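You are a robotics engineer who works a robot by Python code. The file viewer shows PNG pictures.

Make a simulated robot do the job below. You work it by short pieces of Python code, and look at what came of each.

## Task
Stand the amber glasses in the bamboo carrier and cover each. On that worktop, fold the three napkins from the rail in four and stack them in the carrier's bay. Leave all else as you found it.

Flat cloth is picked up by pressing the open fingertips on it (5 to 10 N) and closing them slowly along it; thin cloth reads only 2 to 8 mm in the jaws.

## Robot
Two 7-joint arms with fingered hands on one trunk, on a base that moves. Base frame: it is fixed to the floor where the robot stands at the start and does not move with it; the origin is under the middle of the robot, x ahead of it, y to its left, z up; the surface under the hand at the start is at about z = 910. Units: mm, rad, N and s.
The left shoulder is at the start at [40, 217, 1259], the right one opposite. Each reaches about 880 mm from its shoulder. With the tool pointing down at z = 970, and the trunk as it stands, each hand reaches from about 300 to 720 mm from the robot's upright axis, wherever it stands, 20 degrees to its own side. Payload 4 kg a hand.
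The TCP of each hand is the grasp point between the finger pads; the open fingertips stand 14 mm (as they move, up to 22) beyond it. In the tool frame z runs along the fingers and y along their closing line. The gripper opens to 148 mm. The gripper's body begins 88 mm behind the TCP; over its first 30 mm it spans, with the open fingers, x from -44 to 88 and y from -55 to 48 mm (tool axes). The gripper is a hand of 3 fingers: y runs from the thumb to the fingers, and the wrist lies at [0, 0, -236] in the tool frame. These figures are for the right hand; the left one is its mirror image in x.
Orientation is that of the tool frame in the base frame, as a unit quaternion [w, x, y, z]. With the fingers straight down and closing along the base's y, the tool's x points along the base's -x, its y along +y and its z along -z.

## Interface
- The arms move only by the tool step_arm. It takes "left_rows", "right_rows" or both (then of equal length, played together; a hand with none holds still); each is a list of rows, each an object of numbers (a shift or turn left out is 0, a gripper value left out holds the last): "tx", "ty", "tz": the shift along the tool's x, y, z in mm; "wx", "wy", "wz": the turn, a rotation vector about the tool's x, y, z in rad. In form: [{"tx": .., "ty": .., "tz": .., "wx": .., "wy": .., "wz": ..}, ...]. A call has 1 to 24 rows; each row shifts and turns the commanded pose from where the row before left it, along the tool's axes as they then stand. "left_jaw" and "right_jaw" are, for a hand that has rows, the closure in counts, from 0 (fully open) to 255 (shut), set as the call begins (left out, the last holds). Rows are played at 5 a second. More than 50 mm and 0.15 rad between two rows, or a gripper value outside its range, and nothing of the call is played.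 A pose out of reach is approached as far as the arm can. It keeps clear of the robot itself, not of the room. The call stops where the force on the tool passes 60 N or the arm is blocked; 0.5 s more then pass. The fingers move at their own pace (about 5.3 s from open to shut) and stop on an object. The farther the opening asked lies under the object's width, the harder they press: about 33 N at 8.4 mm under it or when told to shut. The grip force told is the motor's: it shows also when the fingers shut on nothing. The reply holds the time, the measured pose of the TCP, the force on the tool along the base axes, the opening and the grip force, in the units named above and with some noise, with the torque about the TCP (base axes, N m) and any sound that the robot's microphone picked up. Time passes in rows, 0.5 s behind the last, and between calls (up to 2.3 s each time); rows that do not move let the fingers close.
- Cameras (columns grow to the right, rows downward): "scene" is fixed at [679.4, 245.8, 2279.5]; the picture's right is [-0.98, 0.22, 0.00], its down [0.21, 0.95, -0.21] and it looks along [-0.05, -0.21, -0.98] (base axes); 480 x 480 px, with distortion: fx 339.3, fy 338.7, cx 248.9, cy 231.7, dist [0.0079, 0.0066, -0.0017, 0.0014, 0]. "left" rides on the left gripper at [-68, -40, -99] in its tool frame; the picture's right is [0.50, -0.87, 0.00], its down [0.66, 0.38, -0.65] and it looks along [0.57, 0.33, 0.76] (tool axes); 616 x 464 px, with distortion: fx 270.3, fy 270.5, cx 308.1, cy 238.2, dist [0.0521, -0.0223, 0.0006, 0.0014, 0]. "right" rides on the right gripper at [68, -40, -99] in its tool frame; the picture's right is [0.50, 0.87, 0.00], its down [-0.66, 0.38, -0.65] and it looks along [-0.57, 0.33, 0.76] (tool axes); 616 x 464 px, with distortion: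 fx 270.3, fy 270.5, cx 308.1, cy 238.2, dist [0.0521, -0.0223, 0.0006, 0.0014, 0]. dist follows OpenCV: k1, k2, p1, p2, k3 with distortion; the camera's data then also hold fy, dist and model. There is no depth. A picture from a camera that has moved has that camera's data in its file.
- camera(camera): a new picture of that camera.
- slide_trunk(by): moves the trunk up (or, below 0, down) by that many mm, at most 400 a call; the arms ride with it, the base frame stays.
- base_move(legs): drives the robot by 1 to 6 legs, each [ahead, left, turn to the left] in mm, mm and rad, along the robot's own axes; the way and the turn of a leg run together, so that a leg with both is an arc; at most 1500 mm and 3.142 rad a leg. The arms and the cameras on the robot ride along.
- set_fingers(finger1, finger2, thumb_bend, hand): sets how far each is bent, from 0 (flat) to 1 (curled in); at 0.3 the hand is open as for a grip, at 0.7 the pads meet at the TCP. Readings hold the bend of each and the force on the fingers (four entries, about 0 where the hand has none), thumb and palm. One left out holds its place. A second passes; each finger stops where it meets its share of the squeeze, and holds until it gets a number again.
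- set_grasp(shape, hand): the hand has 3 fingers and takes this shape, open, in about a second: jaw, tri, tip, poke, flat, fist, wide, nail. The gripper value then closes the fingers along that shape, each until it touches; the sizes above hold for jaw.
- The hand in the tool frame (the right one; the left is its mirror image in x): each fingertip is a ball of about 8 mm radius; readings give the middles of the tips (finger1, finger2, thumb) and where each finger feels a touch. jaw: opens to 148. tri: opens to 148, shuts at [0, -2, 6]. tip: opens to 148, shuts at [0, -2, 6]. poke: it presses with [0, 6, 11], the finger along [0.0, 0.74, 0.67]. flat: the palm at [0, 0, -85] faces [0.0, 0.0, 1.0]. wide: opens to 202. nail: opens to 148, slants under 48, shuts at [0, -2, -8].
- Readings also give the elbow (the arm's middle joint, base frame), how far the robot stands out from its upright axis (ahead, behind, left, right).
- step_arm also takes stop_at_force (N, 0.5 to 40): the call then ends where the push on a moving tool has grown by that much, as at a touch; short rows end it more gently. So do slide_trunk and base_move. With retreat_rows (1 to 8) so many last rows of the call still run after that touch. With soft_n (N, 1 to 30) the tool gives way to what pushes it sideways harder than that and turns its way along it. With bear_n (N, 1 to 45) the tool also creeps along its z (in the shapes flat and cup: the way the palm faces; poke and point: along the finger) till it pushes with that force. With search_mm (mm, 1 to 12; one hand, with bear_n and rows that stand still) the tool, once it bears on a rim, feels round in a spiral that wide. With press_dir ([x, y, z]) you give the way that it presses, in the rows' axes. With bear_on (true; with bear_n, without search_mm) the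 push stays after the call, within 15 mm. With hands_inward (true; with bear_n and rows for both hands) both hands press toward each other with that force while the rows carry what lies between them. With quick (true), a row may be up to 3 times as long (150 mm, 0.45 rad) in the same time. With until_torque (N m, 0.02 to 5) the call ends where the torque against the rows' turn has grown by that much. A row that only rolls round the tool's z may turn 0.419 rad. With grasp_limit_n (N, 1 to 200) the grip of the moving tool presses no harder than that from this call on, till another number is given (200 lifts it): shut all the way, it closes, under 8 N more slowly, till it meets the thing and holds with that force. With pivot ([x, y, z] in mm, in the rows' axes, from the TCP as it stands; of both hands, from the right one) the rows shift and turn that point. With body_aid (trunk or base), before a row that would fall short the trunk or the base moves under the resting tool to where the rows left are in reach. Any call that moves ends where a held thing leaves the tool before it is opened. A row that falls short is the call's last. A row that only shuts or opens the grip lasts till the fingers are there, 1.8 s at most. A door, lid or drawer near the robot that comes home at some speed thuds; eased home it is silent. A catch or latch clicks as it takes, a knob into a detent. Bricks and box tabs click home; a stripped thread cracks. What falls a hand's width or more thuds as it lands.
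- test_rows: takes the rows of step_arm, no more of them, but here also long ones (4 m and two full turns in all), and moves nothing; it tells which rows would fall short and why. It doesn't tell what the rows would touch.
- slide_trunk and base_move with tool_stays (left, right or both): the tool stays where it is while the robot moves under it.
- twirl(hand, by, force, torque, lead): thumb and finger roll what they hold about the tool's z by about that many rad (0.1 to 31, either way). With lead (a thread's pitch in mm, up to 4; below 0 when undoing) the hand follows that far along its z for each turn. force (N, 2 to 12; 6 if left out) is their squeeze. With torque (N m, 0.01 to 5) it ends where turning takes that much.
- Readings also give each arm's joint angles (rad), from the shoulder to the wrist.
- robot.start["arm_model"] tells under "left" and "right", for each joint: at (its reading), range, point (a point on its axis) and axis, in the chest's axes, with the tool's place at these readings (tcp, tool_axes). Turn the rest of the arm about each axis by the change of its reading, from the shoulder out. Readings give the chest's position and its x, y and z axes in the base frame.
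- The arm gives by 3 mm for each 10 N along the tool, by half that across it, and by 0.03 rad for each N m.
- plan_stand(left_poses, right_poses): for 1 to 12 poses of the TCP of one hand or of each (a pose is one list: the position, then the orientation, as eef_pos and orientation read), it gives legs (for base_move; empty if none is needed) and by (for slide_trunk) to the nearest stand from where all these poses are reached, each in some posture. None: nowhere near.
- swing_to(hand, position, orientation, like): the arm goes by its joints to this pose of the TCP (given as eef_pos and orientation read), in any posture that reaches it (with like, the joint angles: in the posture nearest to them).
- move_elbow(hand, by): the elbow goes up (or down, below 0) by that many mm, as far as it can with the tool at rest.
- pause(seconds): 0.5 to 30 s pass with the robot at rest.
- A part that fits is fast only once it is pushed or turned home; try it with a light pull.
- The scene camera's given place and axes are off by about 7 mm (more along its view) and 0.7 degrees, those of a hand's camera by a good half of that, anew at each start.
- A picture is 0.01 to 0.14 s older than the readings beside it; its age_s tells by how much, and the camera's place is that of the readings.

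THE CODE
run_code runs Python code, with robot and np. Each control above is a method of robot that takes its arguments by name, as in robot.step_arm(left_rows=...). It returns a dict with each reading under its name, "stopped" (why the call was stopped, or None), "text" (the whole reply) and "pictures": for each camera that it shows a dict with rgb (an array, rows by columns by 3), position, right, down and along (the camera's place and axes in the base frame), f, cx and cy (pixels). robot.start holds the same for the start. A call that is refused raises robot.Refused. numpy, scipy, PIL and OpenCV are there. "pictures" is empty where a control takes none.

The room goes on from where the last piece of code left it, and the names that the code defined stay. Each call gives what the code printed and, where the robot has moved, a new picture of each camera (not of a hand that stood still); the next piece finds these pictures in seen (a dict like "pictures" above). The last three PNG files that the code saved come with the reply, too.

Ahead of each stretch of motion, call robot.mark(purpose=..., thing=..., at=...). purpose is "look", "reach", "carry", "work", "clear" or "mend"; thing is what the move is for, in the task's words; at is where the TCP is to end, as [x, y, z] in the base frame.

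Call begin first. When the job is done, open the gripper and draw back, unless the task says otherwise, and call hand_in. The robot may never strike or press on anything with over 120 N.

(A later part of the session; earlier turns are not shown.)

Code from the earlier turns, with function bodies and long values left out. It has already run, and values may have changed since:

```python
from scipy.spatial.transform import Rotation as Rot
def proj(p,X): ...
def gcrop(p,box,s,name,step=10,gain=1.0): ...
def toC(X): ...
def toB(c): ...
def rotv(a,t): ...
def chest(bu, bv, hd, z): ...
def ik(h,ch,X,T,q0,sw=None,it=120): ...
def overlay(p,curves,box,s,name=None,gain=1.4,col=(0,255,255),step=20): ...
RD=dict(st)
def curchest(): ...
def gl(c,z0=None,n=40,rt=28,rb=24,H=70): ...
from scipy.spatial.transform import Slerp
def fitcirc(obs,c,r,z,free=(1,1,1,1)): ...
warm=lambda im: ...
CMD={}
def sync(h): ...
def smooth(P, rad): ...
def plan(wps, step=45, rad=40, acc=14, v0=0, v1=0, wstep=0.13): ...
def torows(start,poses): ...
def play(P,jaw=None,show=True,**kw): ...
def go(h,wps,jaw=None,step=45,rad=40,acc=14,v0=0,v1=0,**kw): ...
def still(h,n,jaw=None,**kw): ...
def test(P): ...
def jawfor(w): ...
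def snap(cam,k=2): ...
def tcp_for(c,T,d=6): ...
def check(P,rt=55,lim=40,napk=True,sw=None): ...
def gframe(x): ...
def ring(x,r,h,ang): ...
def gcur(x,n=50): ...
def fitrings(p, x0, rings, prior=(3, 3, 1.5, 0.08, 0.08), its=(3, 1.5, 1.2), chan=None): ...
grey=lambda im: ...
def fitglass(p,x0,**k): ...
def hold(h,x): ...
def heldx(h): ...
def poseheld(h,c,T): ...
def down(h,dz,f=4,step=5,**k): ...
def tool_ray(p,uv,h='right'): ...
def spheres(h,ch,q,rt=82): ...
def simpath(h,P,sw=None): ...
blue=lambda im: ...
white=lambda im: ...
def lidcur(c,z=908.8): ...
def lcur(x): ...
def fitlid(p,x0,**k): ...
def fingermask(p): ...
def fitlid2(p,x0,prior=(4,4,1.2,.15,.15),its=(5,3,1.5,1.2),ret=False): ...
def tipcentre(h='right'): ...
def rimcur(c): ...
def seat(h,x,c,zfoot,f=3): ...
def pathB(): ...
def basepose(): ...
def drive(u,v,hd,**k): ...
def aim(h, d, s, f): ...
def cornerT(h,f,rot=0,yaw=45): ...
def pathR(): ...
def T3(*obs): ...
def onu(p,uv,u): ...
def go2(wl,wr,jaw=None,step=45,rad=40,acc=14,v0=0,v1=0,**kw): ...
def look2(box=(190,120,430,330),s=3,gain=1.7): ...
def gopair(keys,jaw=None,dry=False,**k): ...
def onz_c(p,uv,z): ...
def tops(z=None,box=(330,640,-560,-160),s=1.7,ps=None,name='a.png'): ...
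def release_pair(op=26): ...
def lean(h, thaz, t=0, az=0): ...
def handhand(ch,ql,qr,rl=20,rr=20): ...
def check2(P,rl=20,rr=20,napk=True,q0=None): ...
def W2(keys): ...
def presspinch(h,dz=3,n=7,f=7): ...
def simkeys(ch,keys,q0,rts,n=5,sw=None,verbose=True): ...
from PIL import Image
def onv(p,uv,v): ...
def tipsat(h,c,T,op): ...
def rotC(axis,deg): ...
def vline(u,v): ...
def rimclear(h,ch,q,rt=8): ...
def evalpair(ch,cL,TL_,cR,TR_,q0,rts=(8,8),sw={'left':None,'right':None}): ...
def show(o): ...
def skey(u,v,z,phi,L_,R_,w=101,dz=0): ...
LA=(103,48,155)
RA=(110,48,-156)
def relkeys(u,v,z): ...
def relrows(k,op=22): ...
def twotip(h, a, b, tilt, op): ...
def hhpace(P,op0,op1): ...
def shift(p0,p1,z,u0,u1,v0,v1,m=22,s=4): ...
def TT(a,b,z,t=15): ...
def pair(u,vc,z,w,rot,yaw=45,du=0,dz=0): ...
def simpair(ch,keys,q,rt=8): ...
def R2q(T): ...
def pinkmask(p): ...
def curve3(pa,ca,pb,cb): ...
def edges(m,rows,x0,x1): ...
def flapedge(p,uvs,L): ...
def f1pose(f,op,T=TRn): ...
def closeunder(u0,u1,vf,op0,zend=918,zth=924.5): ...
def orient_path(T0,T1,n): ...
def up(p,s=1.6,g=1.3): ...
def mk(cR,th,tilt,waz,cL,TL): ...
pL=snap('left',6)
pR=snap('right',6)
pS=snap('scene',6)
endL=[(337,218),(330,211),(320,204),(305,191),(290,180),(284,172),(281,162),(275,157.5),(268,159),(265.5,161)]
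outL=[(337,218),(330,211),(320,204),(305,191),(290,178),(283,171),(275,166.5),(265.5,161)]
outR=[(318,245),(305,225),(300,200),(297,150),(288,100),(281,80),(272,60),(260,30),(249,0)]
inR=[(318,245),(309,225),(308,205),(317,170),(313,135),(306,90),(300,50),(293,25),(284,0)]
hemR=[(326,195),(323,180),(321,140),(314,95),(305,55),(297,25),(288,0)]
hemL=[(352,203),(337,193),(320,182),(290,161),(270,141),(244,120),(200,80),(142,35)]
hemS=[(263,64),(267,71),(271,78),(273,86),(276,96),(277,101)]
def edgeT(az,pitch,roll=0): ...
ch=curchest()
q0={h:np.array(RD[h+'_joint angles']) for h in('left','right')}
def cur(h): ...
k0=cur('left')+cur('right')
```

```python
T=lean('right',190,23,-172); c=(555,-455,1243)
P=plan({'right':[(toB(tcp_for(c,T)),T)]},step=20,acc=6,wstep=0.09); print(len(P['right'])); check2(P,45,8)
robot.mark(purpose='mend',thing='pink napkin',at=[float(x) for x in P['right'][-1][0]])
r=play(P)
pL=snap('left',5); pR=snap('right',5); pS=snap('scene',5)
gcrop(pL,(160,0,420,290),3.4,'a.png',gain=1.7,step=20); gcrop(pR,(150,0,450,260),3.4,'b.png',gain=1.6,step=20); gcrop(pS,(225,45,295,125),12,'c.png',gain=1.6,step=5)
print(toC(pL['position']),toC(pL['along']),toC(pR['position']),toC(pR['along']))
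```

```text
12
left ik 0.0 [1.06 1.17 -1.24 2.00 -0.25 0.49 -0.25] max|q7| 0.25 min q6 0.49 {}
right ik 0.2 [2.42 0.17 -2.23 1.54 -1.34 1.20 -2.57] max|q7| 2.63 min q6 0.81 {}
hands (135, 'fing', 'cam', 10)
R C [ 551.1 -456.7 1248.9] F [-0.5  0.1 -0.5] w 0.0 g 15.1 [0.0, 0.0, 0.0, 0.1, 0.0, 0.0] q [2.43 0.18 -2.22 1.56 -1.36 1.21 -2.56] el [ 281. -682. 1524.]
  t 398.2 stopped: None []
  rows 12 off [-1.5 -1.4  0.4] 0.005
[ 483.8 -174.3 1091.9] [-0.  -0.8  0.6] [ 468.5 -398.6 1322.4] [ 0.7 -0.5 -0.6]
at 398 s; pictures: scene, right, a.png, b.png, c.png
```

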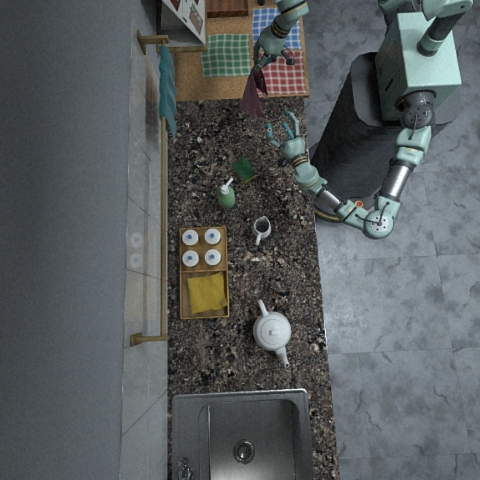

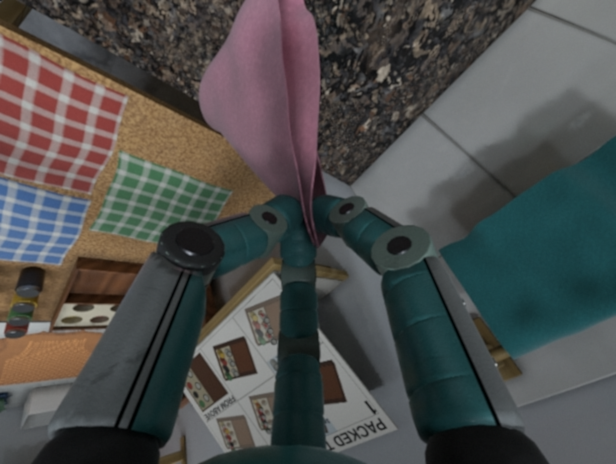

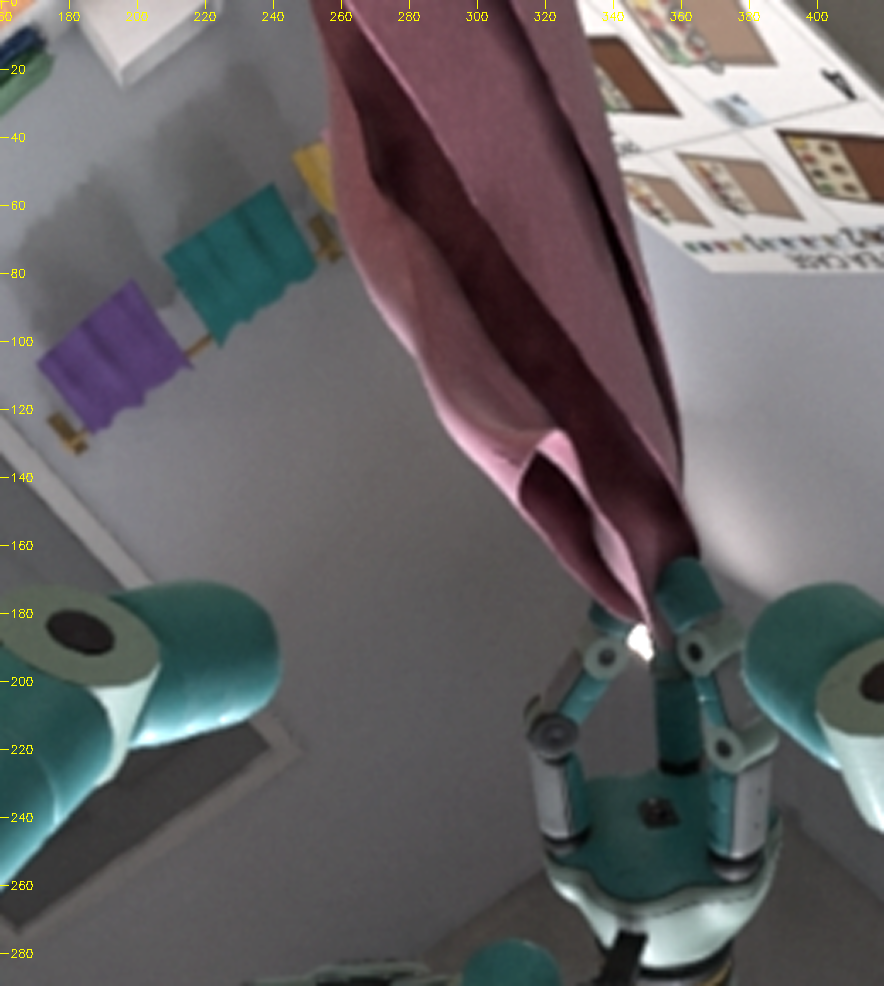

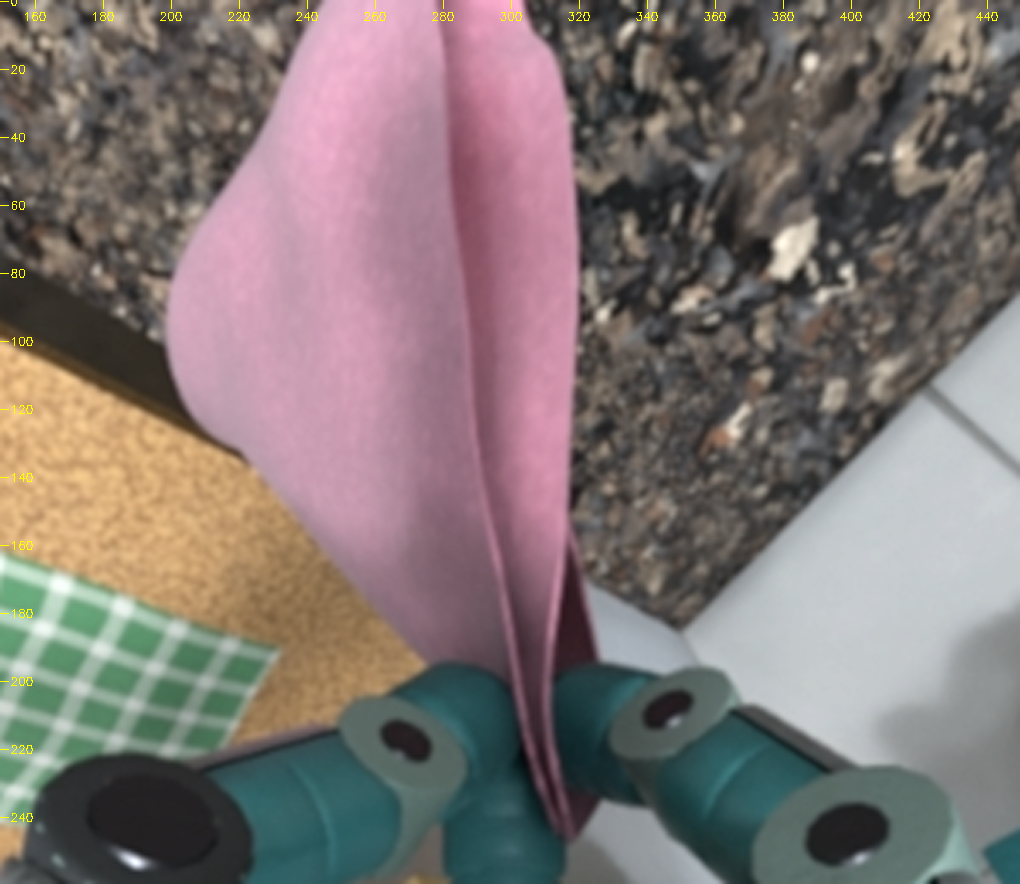

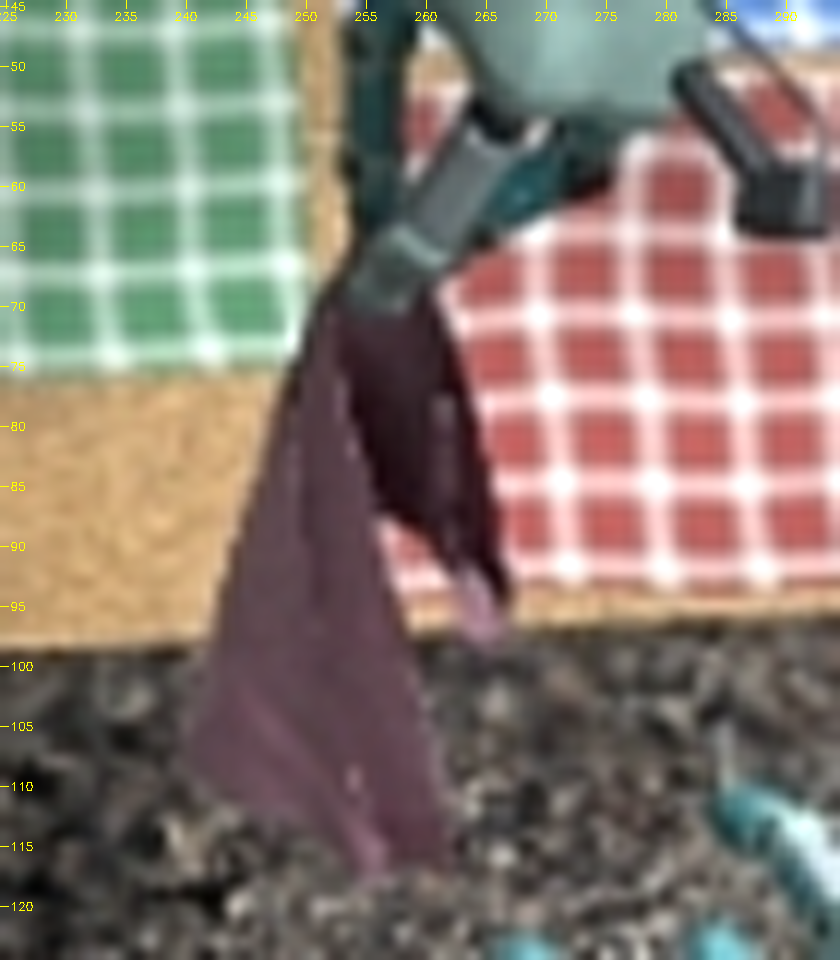

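```python
gcrop(pL,(270,80,370,200),8,'a.png',gain=1.8)
T3((pL,(321,128)),(pS,(265,98)))
outL=[(353,187),(340,181),(328,167),(318,155),(312.5,146),(314,138),(319,129)]
inL=[(353,187),(348,168),(340,155),(332,141),(327,128),(323,126)]
outR=[(316,244),(305,220),(300,195),(295,160),(289,130),(286,80),(282,50),(280,10)]
inR=[(317,244),(312,220),(311,195),(316,160),(319,110),(320,70),(317,30),(312,14),(305,7)]
print('outer'); curve3(pR,outR,pL,outL); print('inner'); curve3(pR,inR,pL,inL)
crL=[(320,128),(300,122),(288,112),(280,100),(268,82),(260,65)]
hemL=[(364,163),(345,130),(322,92),(300,62),(280,28),(262,0)]; hemS=[(252,70),(253,78),(256,88),(259,99),(261,108),(262,116)]
print('hem'); curve3(pL,hemL,pS,hemS)
```

```text
[ 529.5 -383.3 1158.7] [1.8 1.8]
outer
(316, 244) [353. 187.] [ 550.7 -451.6 1261.4] 3.2
(305, 220) [350. 186.] [ 544.9 -448.  1252.5] 0.1
(300, 195) [346. 184.] [ 540.7 -442.5 1244.4] 0.0
(295, 160) [341. 181.] [ 535.4 -434.3 1233.8] 0.1
(289, 130) [336. 176.] [ 532.3 -428.9 1222. ] 0.0
(286, 80) [329. 168.] [ 528.  -417.3 1204.7] 0.0
(282, 50) [319. 129.] [ 536.3 -413.4 1167.7] 0.0
(280, 10) [314. 139.] [ 525.8 -401.6 1168.3] 0.0
inner
(317, 244) [353. 187.] [ 551.  -451.3 1261.5] 3.7
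(312, 220) [353. 185.] [ 547.3 -446.3 1253.1] 0.0
(311, 195) [351. 178.] [ 548.  -441.7 1241.8] 0.0
(316, 160) [350. 174.] [ 546.4 -430.9 1230.8] 0.0
(319, 110) [346. 165.] [ 544.1 -417.  1213.1] 0.0
(320, 70) [342. 159.] [ 540.8 -406.1 1200.1] 0.0
(317, 30) [336. 148.] [ 537.8 -396.3 1183.8] 0.0
(312, 14) [331. 138.] [ 537.  -393.3 1173. ] 0.0
(305, 7) [325. 127.] [ 536.9 -393.2 1163. ] 0.0
hem
(364, 163) [252.  70.] [ 569.4 -444.6 1237.5] 4.8
(345, 130) [252.  71.] [ 572.1 -465.  1201.8] 0.0
(322, 92) [255.  85.] [ 561.7 -445.7 1152. ] 0.0
(300, 62) [257.  90.] [ 555.2 -444.1 1121.6] 0.0
(280, 28) [260. 102.] [ 543.7 -408.2 1093.9] 0.0
(262, 0) [261. 106.] [ 540.2 -403.7 1076.5] 0.0
at 398 s; pictures: a.png
```

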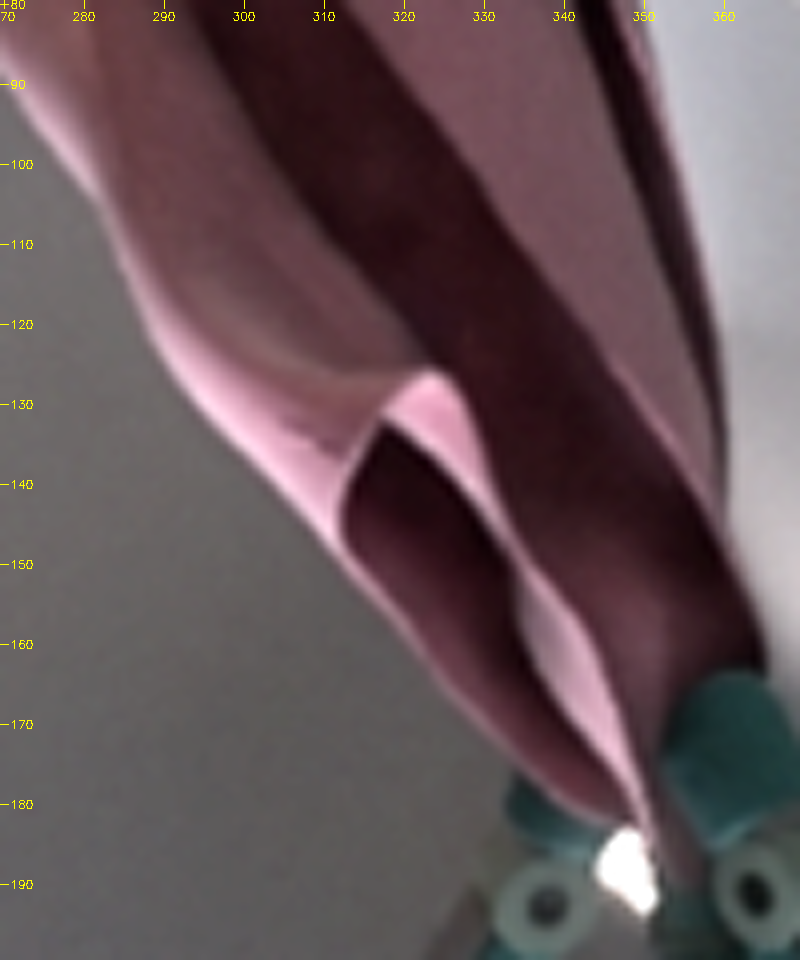

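```python
TLe,dLe=edgeT(-72,10); G=np.array([533,-406,1165.])
P=plan({'left':[(toB(tcp_for(G-45*dLe,TLe)),TLe)]},step=25,acc=8); check2(P,40,8)
robot.mark(purpose='reach',thing='pink napkin',at=[float(x) for x in toB(tcp_for(G,TLe))])
pL0=pL
r=play(P,jaw=jawfor(62))
pL=snap('left',5); pR=snap('right',3); pS=snap('scene',3)
overlay(pL,[toB(G)[None]],(160,0,460,290),3.2,'a.png',gain=1.7); overlay(pR,[toB(G)[None]],(150,0,450,260),3,'b.png',gain=1.5)
print(toC(pL['position']),toC(pL['along']))
```

```text
left ik 0.1 [1.52 0.95 -1.65 1.93 -0.44 0.32 0.17] max|q7| 0.23 min q6 0.32 {}
right ik 0.1 [2.41 0.18 -2.22 1.54 -1.35 1.21 -2.57] max|q7| 2.57 min q6 1.21 {}
hands (80, 'fing', 'cam', 6)
L C [ 518.2 -358.9 1173.5] F [3.5 0.9 3.1] w 61.6 g 0.1 [0.0, 0.0, 0.1, 0.0, 0.0, 0.0] q [1.52 0.96 -1.65 1.95 -0.44 0.31 0.18] el [ 264.   76. 1247.]
  t 400.1 stopped: None []
  rows 7 off [ 0.8 -0.7 -0.4] 0.004
[ 524.2 -242.1 1118.3] [-0.  -0.9  0.4]
at 400 s; pictures: scene, left, a.png, b.png
```

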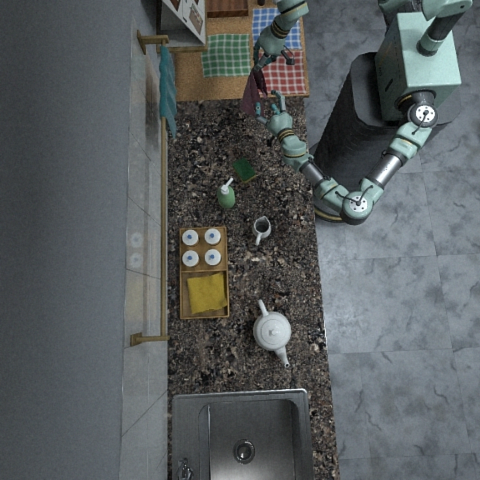

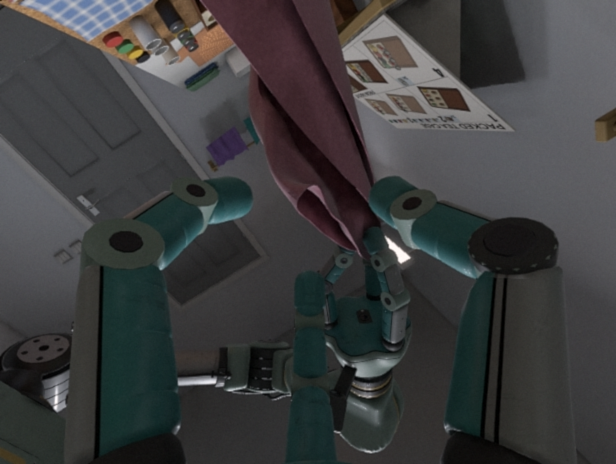

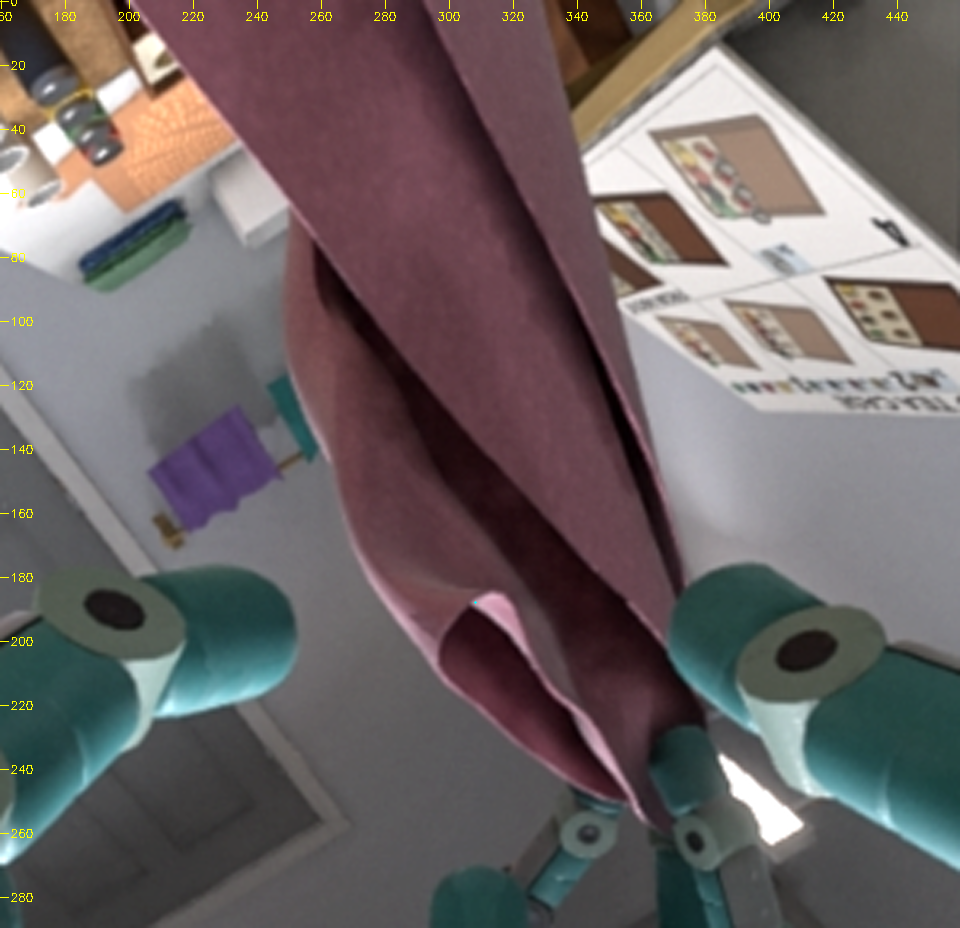

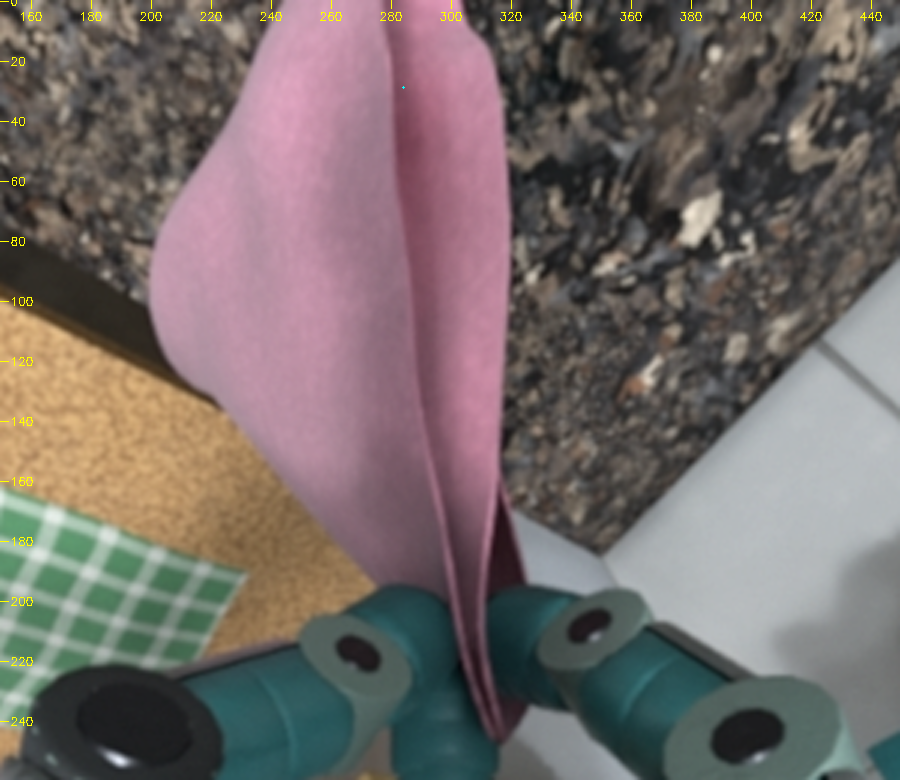

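```python
T3((pL,(314,185.5)),(pL0,(323.5,126)));T3((pL,(308,188)),(pL0,(317.5,131.5)));T3((pL,(297.5,207)),(pL0,(312.5,146)));T3((pL,(339,221)),(pL0,(341,158)))
outL2=[(365,257),(355,249),(338,242),(320,228),(298,209),(298,200),(303,192),(308,188)]
inL2=[(365,257),(355,245),(348,230),(339,221),(328,207),(323,194),(316,185.5),(310,187)]
print('outer'); curve3(pR,outR[3:]+[(277,0)],pL,outL2); print('inner'); curve3(pR,inR[3:],pL,inL2)
hemL2=[(378,218),(355,186),(320,153),(290,118),(260,76),(230,38),(203,0)]
print('hem'); curve3(pL,hemL2,pL0,hemL)
```

```text
[ 535.8 -391.9 1161.4] [0.3 0.3]
[ 532.8 -406.5 1165.9] [0.6 0.6]
[ 521.2 -395.6 1169.4] [0.7 0.7]
[ 539.7 -405.5 1196.9] [1.4 1.4]
outer
(295, 160) [346. 245.] [ 537.5 -435.4 1231.2] 0.0
(289, 130) [338. 242.] [ 532.9 -429.1 1221.1] 0.0
(286, 80) [326. 233.] [ 528.6 -417.4 1203.7] 0.0
(282, 50) [317. 225.] [ 525.7 -411.  1192.2] 0.0
(280, 10) [301. 195.] [ 527.  -401.7 1165.3] 0.0
(277, 0) [298. 203.] [ 522.8 -399.7 1167.9] 0.0
inner
(316, 160) [356. 246.] [ 543.9 -429.8 1233.9] 0.0
(319, 110) [350. 235.] [ 542.8 -416.7 1215.1] 0.0
(320, 70) [344. 226.] [ 540.8 -406.1 1200.3] 0.0
(317, 30) [333. 213.] [ 537.7 -396.4 1184.1] 0.0
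(312, 14) [325. 198.] [ 537.6 -393.3 1172. ] 0.0
(305, 7) [317. 186.] [ 536.9 -393.2 1163.3] 0.0
hem
(378, 218) [362. 159.] [ 585.6 -497.3 1259.5] 0.1
(355, 186) [345. 131.] [ 571.3 -462.2 1201.7] 0.1
(320, 153) [328. 102.] [ 547.1 -391.6 1148.2] 0.1
(290, 118) [310.  76.] [ 540.6 -380.8 1124.9] 0.1
(260, 76) [291.  46.] [ 537.9 -382.  1104.3] 0.0
(230, 38) [276.  21.] [ 533.9 -372.1 1089.7] 0.0
(203, 0) [262.   0.] [ 531.8 -365.9 1078.4] 1.1
at 400 s; pictures: none, as the robot has not moved
```

```python
curve3(pL,hemL2,pS,hemS)
for X in[(547,-392,1148),(562,-446,1152),(540,-381,1125),(555,-444,1121),(544,-408,1094)]: print(X,proj(pS,toB(X)).round(1),proj(pL,toB(X)).round(),proj(pL0,toB(X)).round())
gcrop(pS,(225,45,295,125),12,'c.png',gain=1.8,step=5)
print(tipsat('left',tcp_for(G,TLe),TLe,62))
```

```text
(378, 218) [261. 112.] [ 544.1 -324.9 1164.1] 0.0
(355, 186) [256.  89.] [ 559.7 -408.  1181.2] 0.0
(320, 153) [261. 108.] [ 541.5 -355.1 1140.9] 1.9
(290, 118) [261. 108.] [ 538.8 -365.8 1124.2] 3.4
(260, 76) [261. 108.] [ 537.5 -377.9 1104.7] 3.4
(230, 38) [261. 108.] [ 535.3 -389.9 1085.8] 4.3
(203, 0) [261. 108.] [ 534.  -401.9 1066.7] 4.2
(547, -392, 1148) [259.6  98. ] [319. 153.] [328. 102.]
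(562, -446, 1152) [254.9  84.6] [323. 139.] [322.  92.]
(540, -381, 1125) [261.4 104.1] [289. 119.] [310.  77.]
(555, -444, 1121) [256.6  90.1] [293. 102.] [299.  61.]
(544, -408, 1094) [259.7 102.5] [257.  56.] [281.  28.]
[[ 512.6 -406.4 1131.7]
 [ 516.3 -417.6 1198.3]
 [ 570.1 -393.9 1165. ]]
at 400 s; pictures: c.png
```

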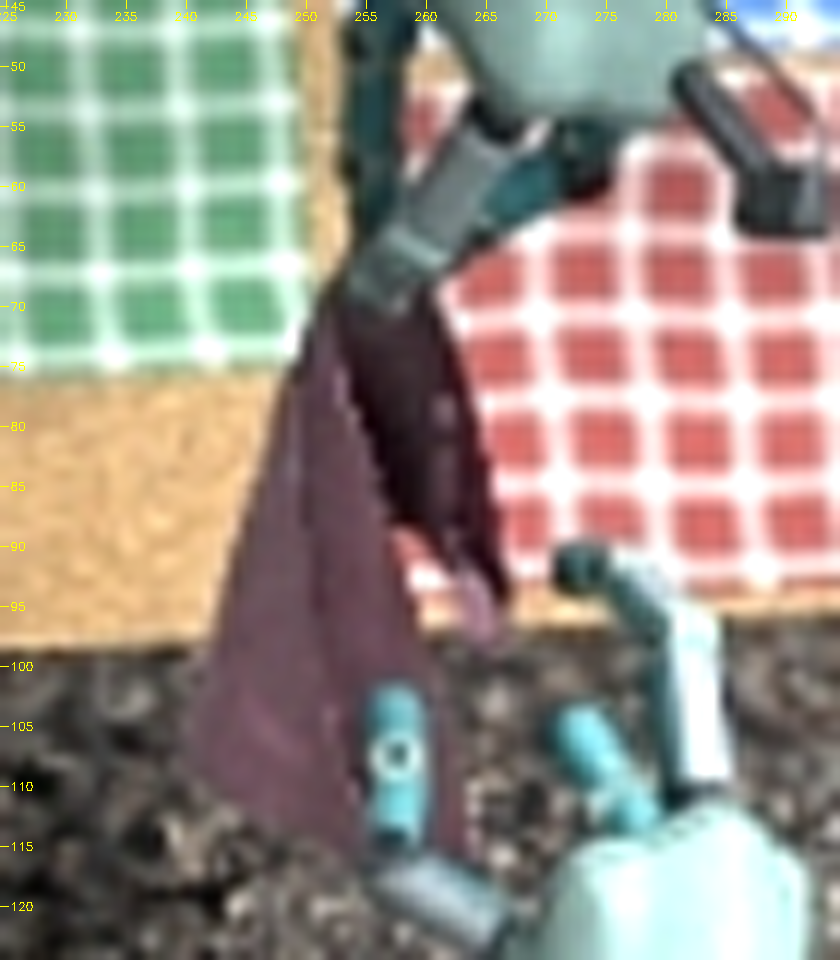

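```python
G=np.array([531.5,-408,1166.])
robot.mark(purpose='reach',thing='pink napkin',at=[float(x) for x in toB(tcp_for(G,TLe))])
r=go('left',[(tcp_for(G,TLe),TLe)],jaw=jawfor(44),step=16,acc=6)
r=still('left',8,jaw=255,grasp_limit_n=15)
pL=snap('left',4); pR=snap('right',3); pS=snap('scene',3)
gcrop(pL,(200,60,440,320),3.6,'a.png',gain=1.8,step=20); gcrop(pR,(150,0,450,260),3,'b.png',gain=1.5,step=20); print(RD.get('left_touch'))
```

```text
L C [ 529.9 -403.3 1166.5] F [3.3 0.6 3.3] w 43.0 g 0.0 [0.1, 0.0, 0.0, 0.1, 0.0, 0.1] q [1.53 0.84 -1.68 1.92 -0.43 0.20 0.22] el [ 297.   46. 1247.]
  t 401.8 stopped: None []
  rows 6 off [ 0.3 -0.9 -0.5] 0.003
L C [ 530.4 -403.  1167. ] F [3.4 0.7 3.8] w 0.0 g 15.4 [0.1, 0.0, 0.0, 0.0, 0.1, 0.0] q [1.53 0.84 -1.68 1.91 -0.43 0.21 0.23] el [ 297.   46. 1247.]
  t 405.4 stopped: None []
  rows 8 off [ 0.7 -0.6 -0. ] 0.003
[None, None, [1.8, -30.2, 16.3]]
at 407 s; pictures: scene, left, a.png, b.png
```

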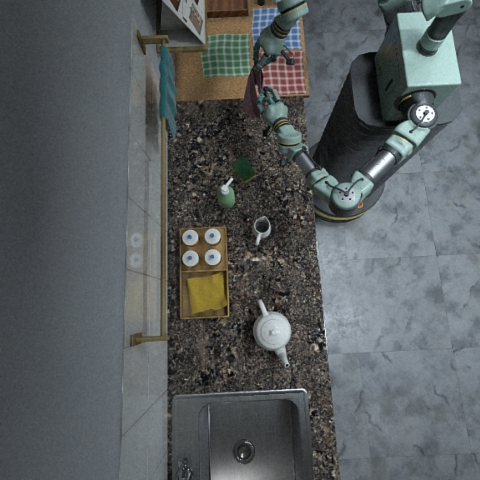

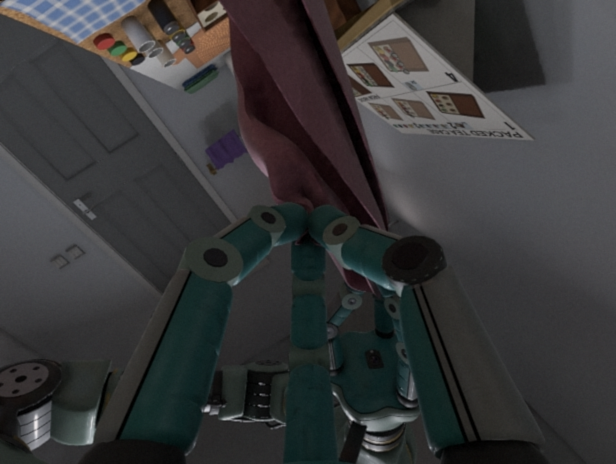

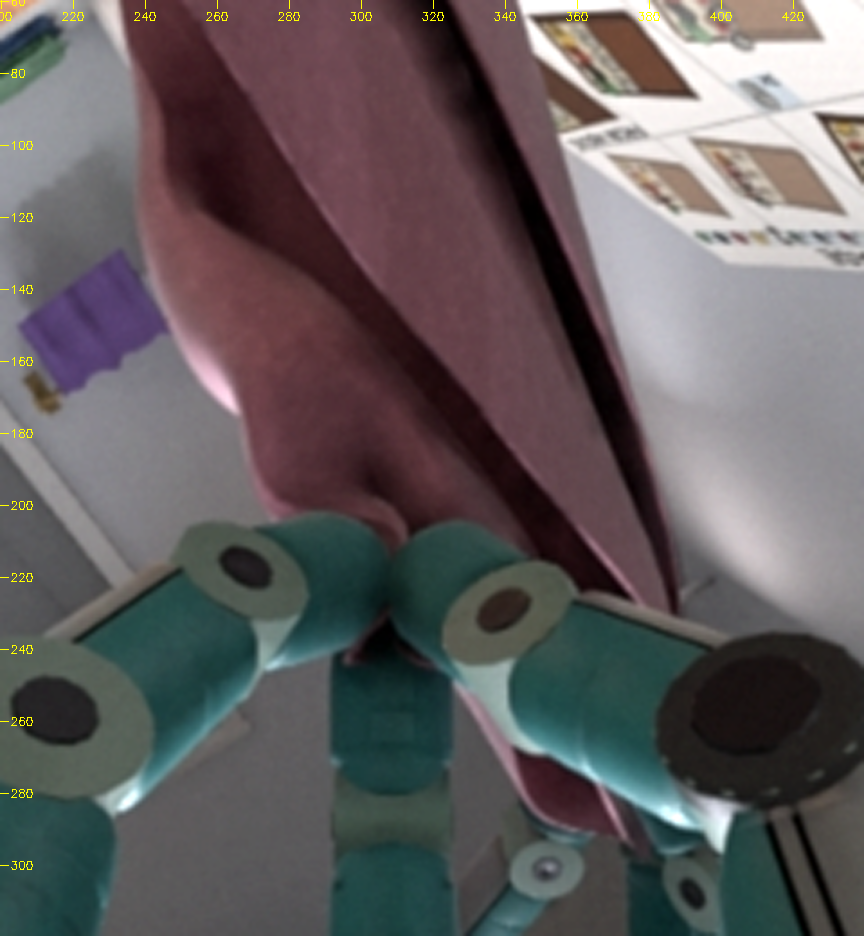

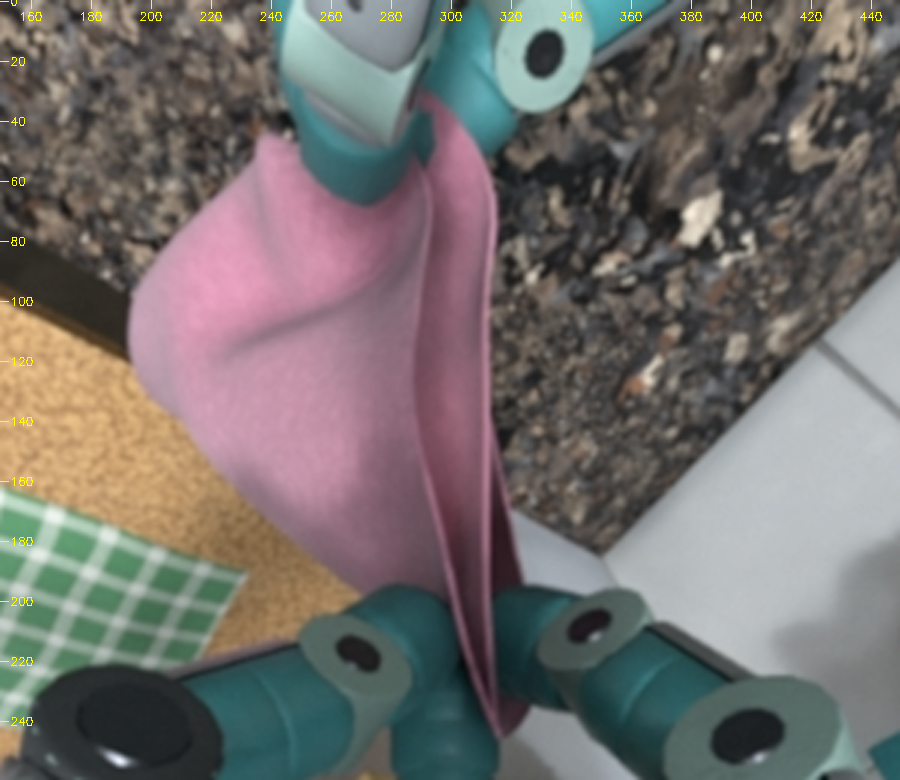

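```python
ch=curchest(); q0={h:np.array(RD[h+'_joint angles']) for h in('left','right')}
k0=cur('left')+cur('right'); print(k0[0],k0[2],np.linalg.norm(k0[0]-k0[2]))
def pairkey(C,phi,el,w):
    d=np.array([np.cos(np.radians(phi))*np.cos(np.radians(el)),np.sin(np.radians(phi))*np.cos(np.radians(el)),np.sin(np.radians(el))])*w/2
    return np.array(C)+d,np.array(C)-d
def spread(LE,RE,CE,phiE,w=95,n=5):
    d=k0[0]-k0[2]; w0=np.linalg.norm(d); phi0=np.degrees(np.arctan2(d[1],d[0])); el0=np.degrees(np.arcsin(d[2]/w0)); C0=(k0[0]+k0[2])/2
    sl=Slerp([0,1],Rot.from_matrix([k0[1],lean('left',*LE)])); ks=[]
    for s in np.linspace(0,1,n+1)[1:]:
        a,b=pairkey(C0*(1-s)+np.array(CE)*s,phi0+(phiE-phi0)*s,el0*(1-s),w0+(w-w0)*s)
        ks.append((a,sl(s).as_matrix(),b,lean('right',190+(RE[0]-190)*s,23+(RE[1]-23)*s,-172+(RE[2]+172)*s)))
    return ks
for LE in[(0,55,141),(-10,55,141),(5,50,135)]:
    ks=spread(LE,(108,52,-152),(533,-406,1315),82); print(LE)
    qq=simkeys(ch,[k0]+ks,q0,[(8,8)]*7)
    P=plan(W2(ks),step=22,acc=6,wstep=0.1); print(len(P['left']),test(P)[:200])
```

```text
[ 531.5 -408.  1166. ] [ 555. -455. 1243.] 93.22151039325634
(0, 55, 141)
 L [1.52 0.84 -1.68 1.90 -0.43 0.22 0.22] 0  R [2.41 0.18 -2.22 1.54 -1.35 1.21 -2.57] 0 (66, 'fing', 'fing')
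 L [1.87 0.83 -1.98 1.97 -0.46 0.12 0.35] 0  R [2.47 0.22 -2.23 1.65 -1.39 1.08 -2.16] 0 (65, 'fing', 'fing')
 L [2.19 0.75 -2.25 2.02 -0.45 0.06 0.43] 0  R [2.53 0.27 -2.24 1.76 -1.45 0.96 -1.73] 0 (58, 'fing', 'fing')
 L [2.45 0.64 -2.45 2.03 -0.43 0.03 0.47] 0  R [2.58 0.32 -2.26 1.86 -1.53 0.84 -1.28] 0 (48, 'fing', 'fing')
 L [2.64 0.50 -2.55 2.03 -0.47 0.04 0.55] 20  R [2.61 0.37 -2.27 1.95 -1.66 0.73 -0.81] 0 (29, 'fing', 'fing')
 L [2.72 0.45 -2.55 2.00 -1.33 0.21 1.29] 38  R [2.62 0.43 -2.24 2.03 -1.84 0.68 -0.32] 0 (15, 'fing', 'fing')
20 every row is in reach
left fingertips at the last pose, as now bent (base frame): [[470.0, -443.0, 1306.0], [463.0, -455.0, 1314.0], [476.0, -447.0, 1319.0]]
right fingertips at the last pose, as now 
(-10, 55, 141)
 L [1.52 0.84 -1.68 1.90 -0.43 0.22 0.22] 0  R [2.41 0.18 -2.22 1.54 -1.35 1.21 -2.57] 0 (66, 'fing', 'fing')
 L [1.87 0.83 -1.97 1.96 -0.48 0.14 0.33] 0  R [2.47 0.22 -2.23 1.65 -1.39 1.08 -2.16] 0 (65, 'fing', 'fing')
 L [2.19 0.75 -2.24 2.01 -0.50 0.09 0.39] 0  R [2.53 0.27 -2.24 1.76 -1.45 0.96 -1.73] 0 (58, 'fing', 'fing')
 L [2.44 0.64 -2.44 2.02 -0.51 0.07 0.43] 0  R [2.58 0.32 -2.26 1.86 -1.53 0.84 -1.28] 0 (49, 'fing', 'fing')
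 L [2.63 0.50 -2.55 2.02 -0.57 0.07 0.49] 13  R [2.61 0.37 -2.27 1.95 -1.66 0.73 -0.81] 0 (33, 'fing', 'fing')
 L [2.72 0.45 -2.55 2.00 -1.33 0.21 1.12] 26  R [2.62 0.43 -2.24 2.03 -1.84 0.68 -0.32] 0 (23, 'fing', 'fing')
20 every row is in reach
left fingertips at the last pose, as now bent (base frame): [[472.0, -442.0, 1307.0], [463.0, -454.0, 1313.0], [476.0, -448.0, 1319.0]]
right fingertips at the last pose, as now 
(5, 50, 135)
 L [1.52 0.84 -1.68 1.90 -0.43 0.22 0.22] 0  R [2.41 0.18 -2.22 1.54 -1.35 1.21 -2.57] 0 (66, 'fing', 'fing')
 L [1.86 0.83 -1.96 1.96 -0.45 0.16 0.35] 0  R [2.47 0.22 -2.23 1.65 -1.39 1.08 -2.16] 0 (65, 'fing', 'fing')
 L [2.17 0.76 -2.21 1.98 -0.46 0.14 0.45] 0  R [2.53 0.27 -2.24 1.76 -1.45 0.96 -1.73] 0 (58, 'fing', 'fing')
 L [2.41 0.66 -2.39 1.98 -0.47 0.18 0.51] 0  R [2.58 0.32 -2.26 1.86 -1.53 0.84 -1.28] 0 (49, 'fing', 'fing')
 L [2.59 0.54 -2.50 1.94 -0.49 0.25 0.54] 0  R [2.61 0.37 -2.27 1.95 -1.66 0.73 -0.81] 0 (42, 'fing', 'fing')
 L [2.70 0.44 -2.55 1.89 -0.61 0.36 0.63] 1  R [2.62 0.43 -2.24 2.03 -1.84 0.68 -0.32] 0 (36, 'fing', 'fing')
20 every row is in reach
left fingertips at the last pose, as now bent (base frame): [[469.0, -443.0, 1306.0], [463.0, -455.0, 1316.0], [477.0, -447.0, 1318.0]]
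right fingertips at the last pose, as now
at 410 s; pictures: scene
```

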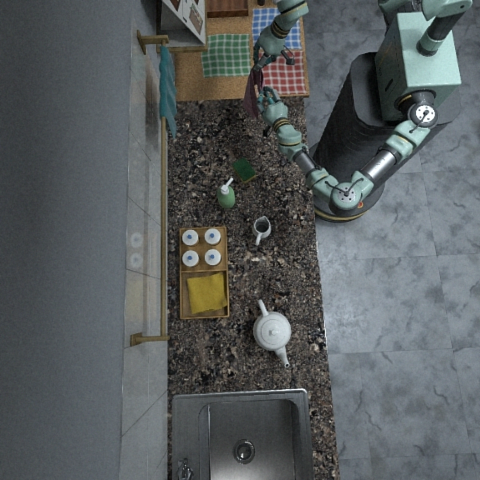

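```python
ks=spread((5,50,135),(108,52,-152),(533,-406,1315),82)
qq=simkeys(ch,[k0]+ks,q0,[(8,8)]*7,verbose=False)
chB=chest(24,295,0,1259)
def simbay(keys,q,rt=(8,8)):
    q={h:q[h].copy() for h in q}; prev=None
    for k in keys:
        for t in(np.linspace(0,1,5)[1:] if prev is not None else [1]):
            for j,h in enumerate(('left','right')):
                c,T=k[2*j],k[2*j+1]
                if prev is not None: c=prev[2*j]*(1-t)+c*t; T=Slerp([0,1],Rot.from_matrix([prev[2*j+1],T]))(t).as_matrix()
                q[h],e,p_,s=ik(h,chB,toB(tcp_for(c,T)),T,q[h],None,80)
        prev=k; o=evalpair(chB,k[0],k[1],k[2],k[3],q,rt); print((k[0]+k[2]).round()/2); show(o)
    return q
LA2=(3,48,145)
bay=[skey(567,312,1315,82,(5,50,135),(108,52,-152),95),skey(655,314,1305,86,(4,49,140),RA,95),skey(731,316,1200,90,LA2,RA,95),skey(786,316,1150,90,LA2,RA,95),skey(857,316,1066,90,(0,52,152),(105,53,-160),95),skey(815,316,1008,90,(0,48,150),(108,48,-156),95),skey(775,316,950,90,(0,40,145),(110,44,-152),95)]
simbay(bay,qq); print(RA,LA)
```

```text
[ 567.  312. 1315.]
    l [2.69 0.45 -2.54 1.88 -0.61 0.37 0.62] e 0.0 ('teaknob', 245, 'fing') (378, 'upperT') ext 434 sw 140
    r [2.61 0.43 -2.24 2.03 -1.84 0.68 -0.32] e 0.0 ('rail', 275, 'fing') (376, 'upperT') ext 398 sw 134
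    hh (37, 'fing', 'fing')
[ 655.  314. 1305.]
    l [2.51 0.36 -2.50 1.58 -0.66 0.47 0.49] e 0.0 ('rail', 176, 'fing') (356, 'fing') ext 499 sw 140
    r [2.45 0.31 -2.25 1.65 -1.57 0.72 -0.79] e 0.0 ('rail', 184, 'fing') (357, 'fing') ext 485 sw 135
    hh (28, 'fing', 'fing')
[ 731.  316. 1200.]
    l [2.25 0.27 -2.55 1.41 -0.70 0.32 0.49] e 0.2 ('rail', 114, 'fing') (249, 'fing') ext 532 sw 144
    r [2.18 0.23 -2.32 1.44 -1.68 0.56 -0.73] e 0.0 ('rail', 119, 'fing') (249, 'fing') ext 526 sw 135
    hh (24, 'fing', 'fing')
[ 786.  316. 1150.]
    l [2.02 0.24 -2.43 1.12 -0.72 0.42 0.32] e 0.0 ('rail', 106, 'fing') (200, 'fing') ext 579 sw 138
    r [1.98 0.18 -2.27 1.16 -1.57 0.54 -0.97] e 0.0 ('rail', 99, 'cam') (203, 'fing') ext 572 sw 131
    hh (24, 'fing', 'fing')
[ 857.  316. 1066.]
    l [1.69 0.12 -2.31 0.65 -0.76 0.42 0.09] e 0.2 ('wall', 72, 'fing') (117, 'fing') ext 629 sw 132
    r [1.67 0.04 -2.20 0.69 -1.52 0.44 -1.11] e 0.0 ('w3', 66, 'fing') (114, 'fing') ext 626 sw 126
    hh (18, 'fing', 'fing')
[ 815.  316. 1008.]
    l [1.72 0.16 -2.45 0.91 -0.76 0.24 0.29] e 0.0 ('teapot', 92, 'wrist') (62, 'fing') ext 605 sw 139
    r [1.68 0.10 -2.30 0.91 -1.61 0.37 -0.92] e 0.0 ('w4', 14, 'fing') (61, 'fing') ext 605 sw 131
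    hh (21, 'fing', 'fing')
[775. 316. 950.]
    l [1.68 0.16 -2.46 0.96 -0.76 0.33 0.27] e 0.0 ('teapot', 55, 'hand') (11, 'fing') ext 600 sw 139
    r [1.65 0.12 -2.36 1.04 -1.73 0.30 -0.74] e 0.0 ('w4', 10, 'fing') (7, 'fing') ext 590 sw 133
    hh (23, 'fing', 'fing')
(110, 48, -156) (103, 48, 155)
at 410 s; pictures: none, as the robot has not moved
```

```python
ks=spread((5,50,135),(108,52,-152),(533,-406,1315),82,w=94)
P=plan(W2(ks),step=20,acc=5,wstep=0.09); print(len(P['left']))
robot.mark(purpose='carry',thing='pink napkin',at=[float(x) for x in P['left'][-1][0]])
r=play(P)
pL=snap('left',4); pR=snap('right',4); pS=snap('scene',3)
Image.fromarray(up(pL,1.6,1.5)).save('a.png'); Image.fromarray(up(pR)).save('b.png'); gcrop(pS,(200,30,360,190),5,'c.png',gain=1.3)
print(toC(pL['position']),toC(pL['along']),toC(pR['position']),toC(pR['along']))
```

```text
22
L C [ 537.  -358.3 1318.5] F [ 0.7 -3.   1.1] w 0.0 g 15.1 [0.0, 0.0, 0.1, 0.0, 0.0, 0.1] q [2.72 0.43 -2.57 1.90 -0.52 0.34 0.56] el [ 192.  -71. 1560.]
R C [ 521.  -457.1 1318.7] F [ 0.8  2.3 -0.3] w 0.0 g 15.0 [0.0, 0.1, 0.1, 0.0, 0.0, 0.0] q [2.53 0.49 -2.09 2.04 -1.92 0.85 -0.39] el [ 232. -790. 1525.]
  t 414.9 stopped: None []
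  rows 22 off [ 0.7 -2.1 -0.4] 0.003
  rows 22 off [-1.3 -2.4  0. ] 0.004
[ 526.6 -236.2 1358.5] [ 0.1 -0.9 -0.3] [ 483.1 -449.8 1437.7] [ 0.3 -0.1 -0.9]
at 416 s; pictures: scene, right, left, a.png, b.png, c.png
```

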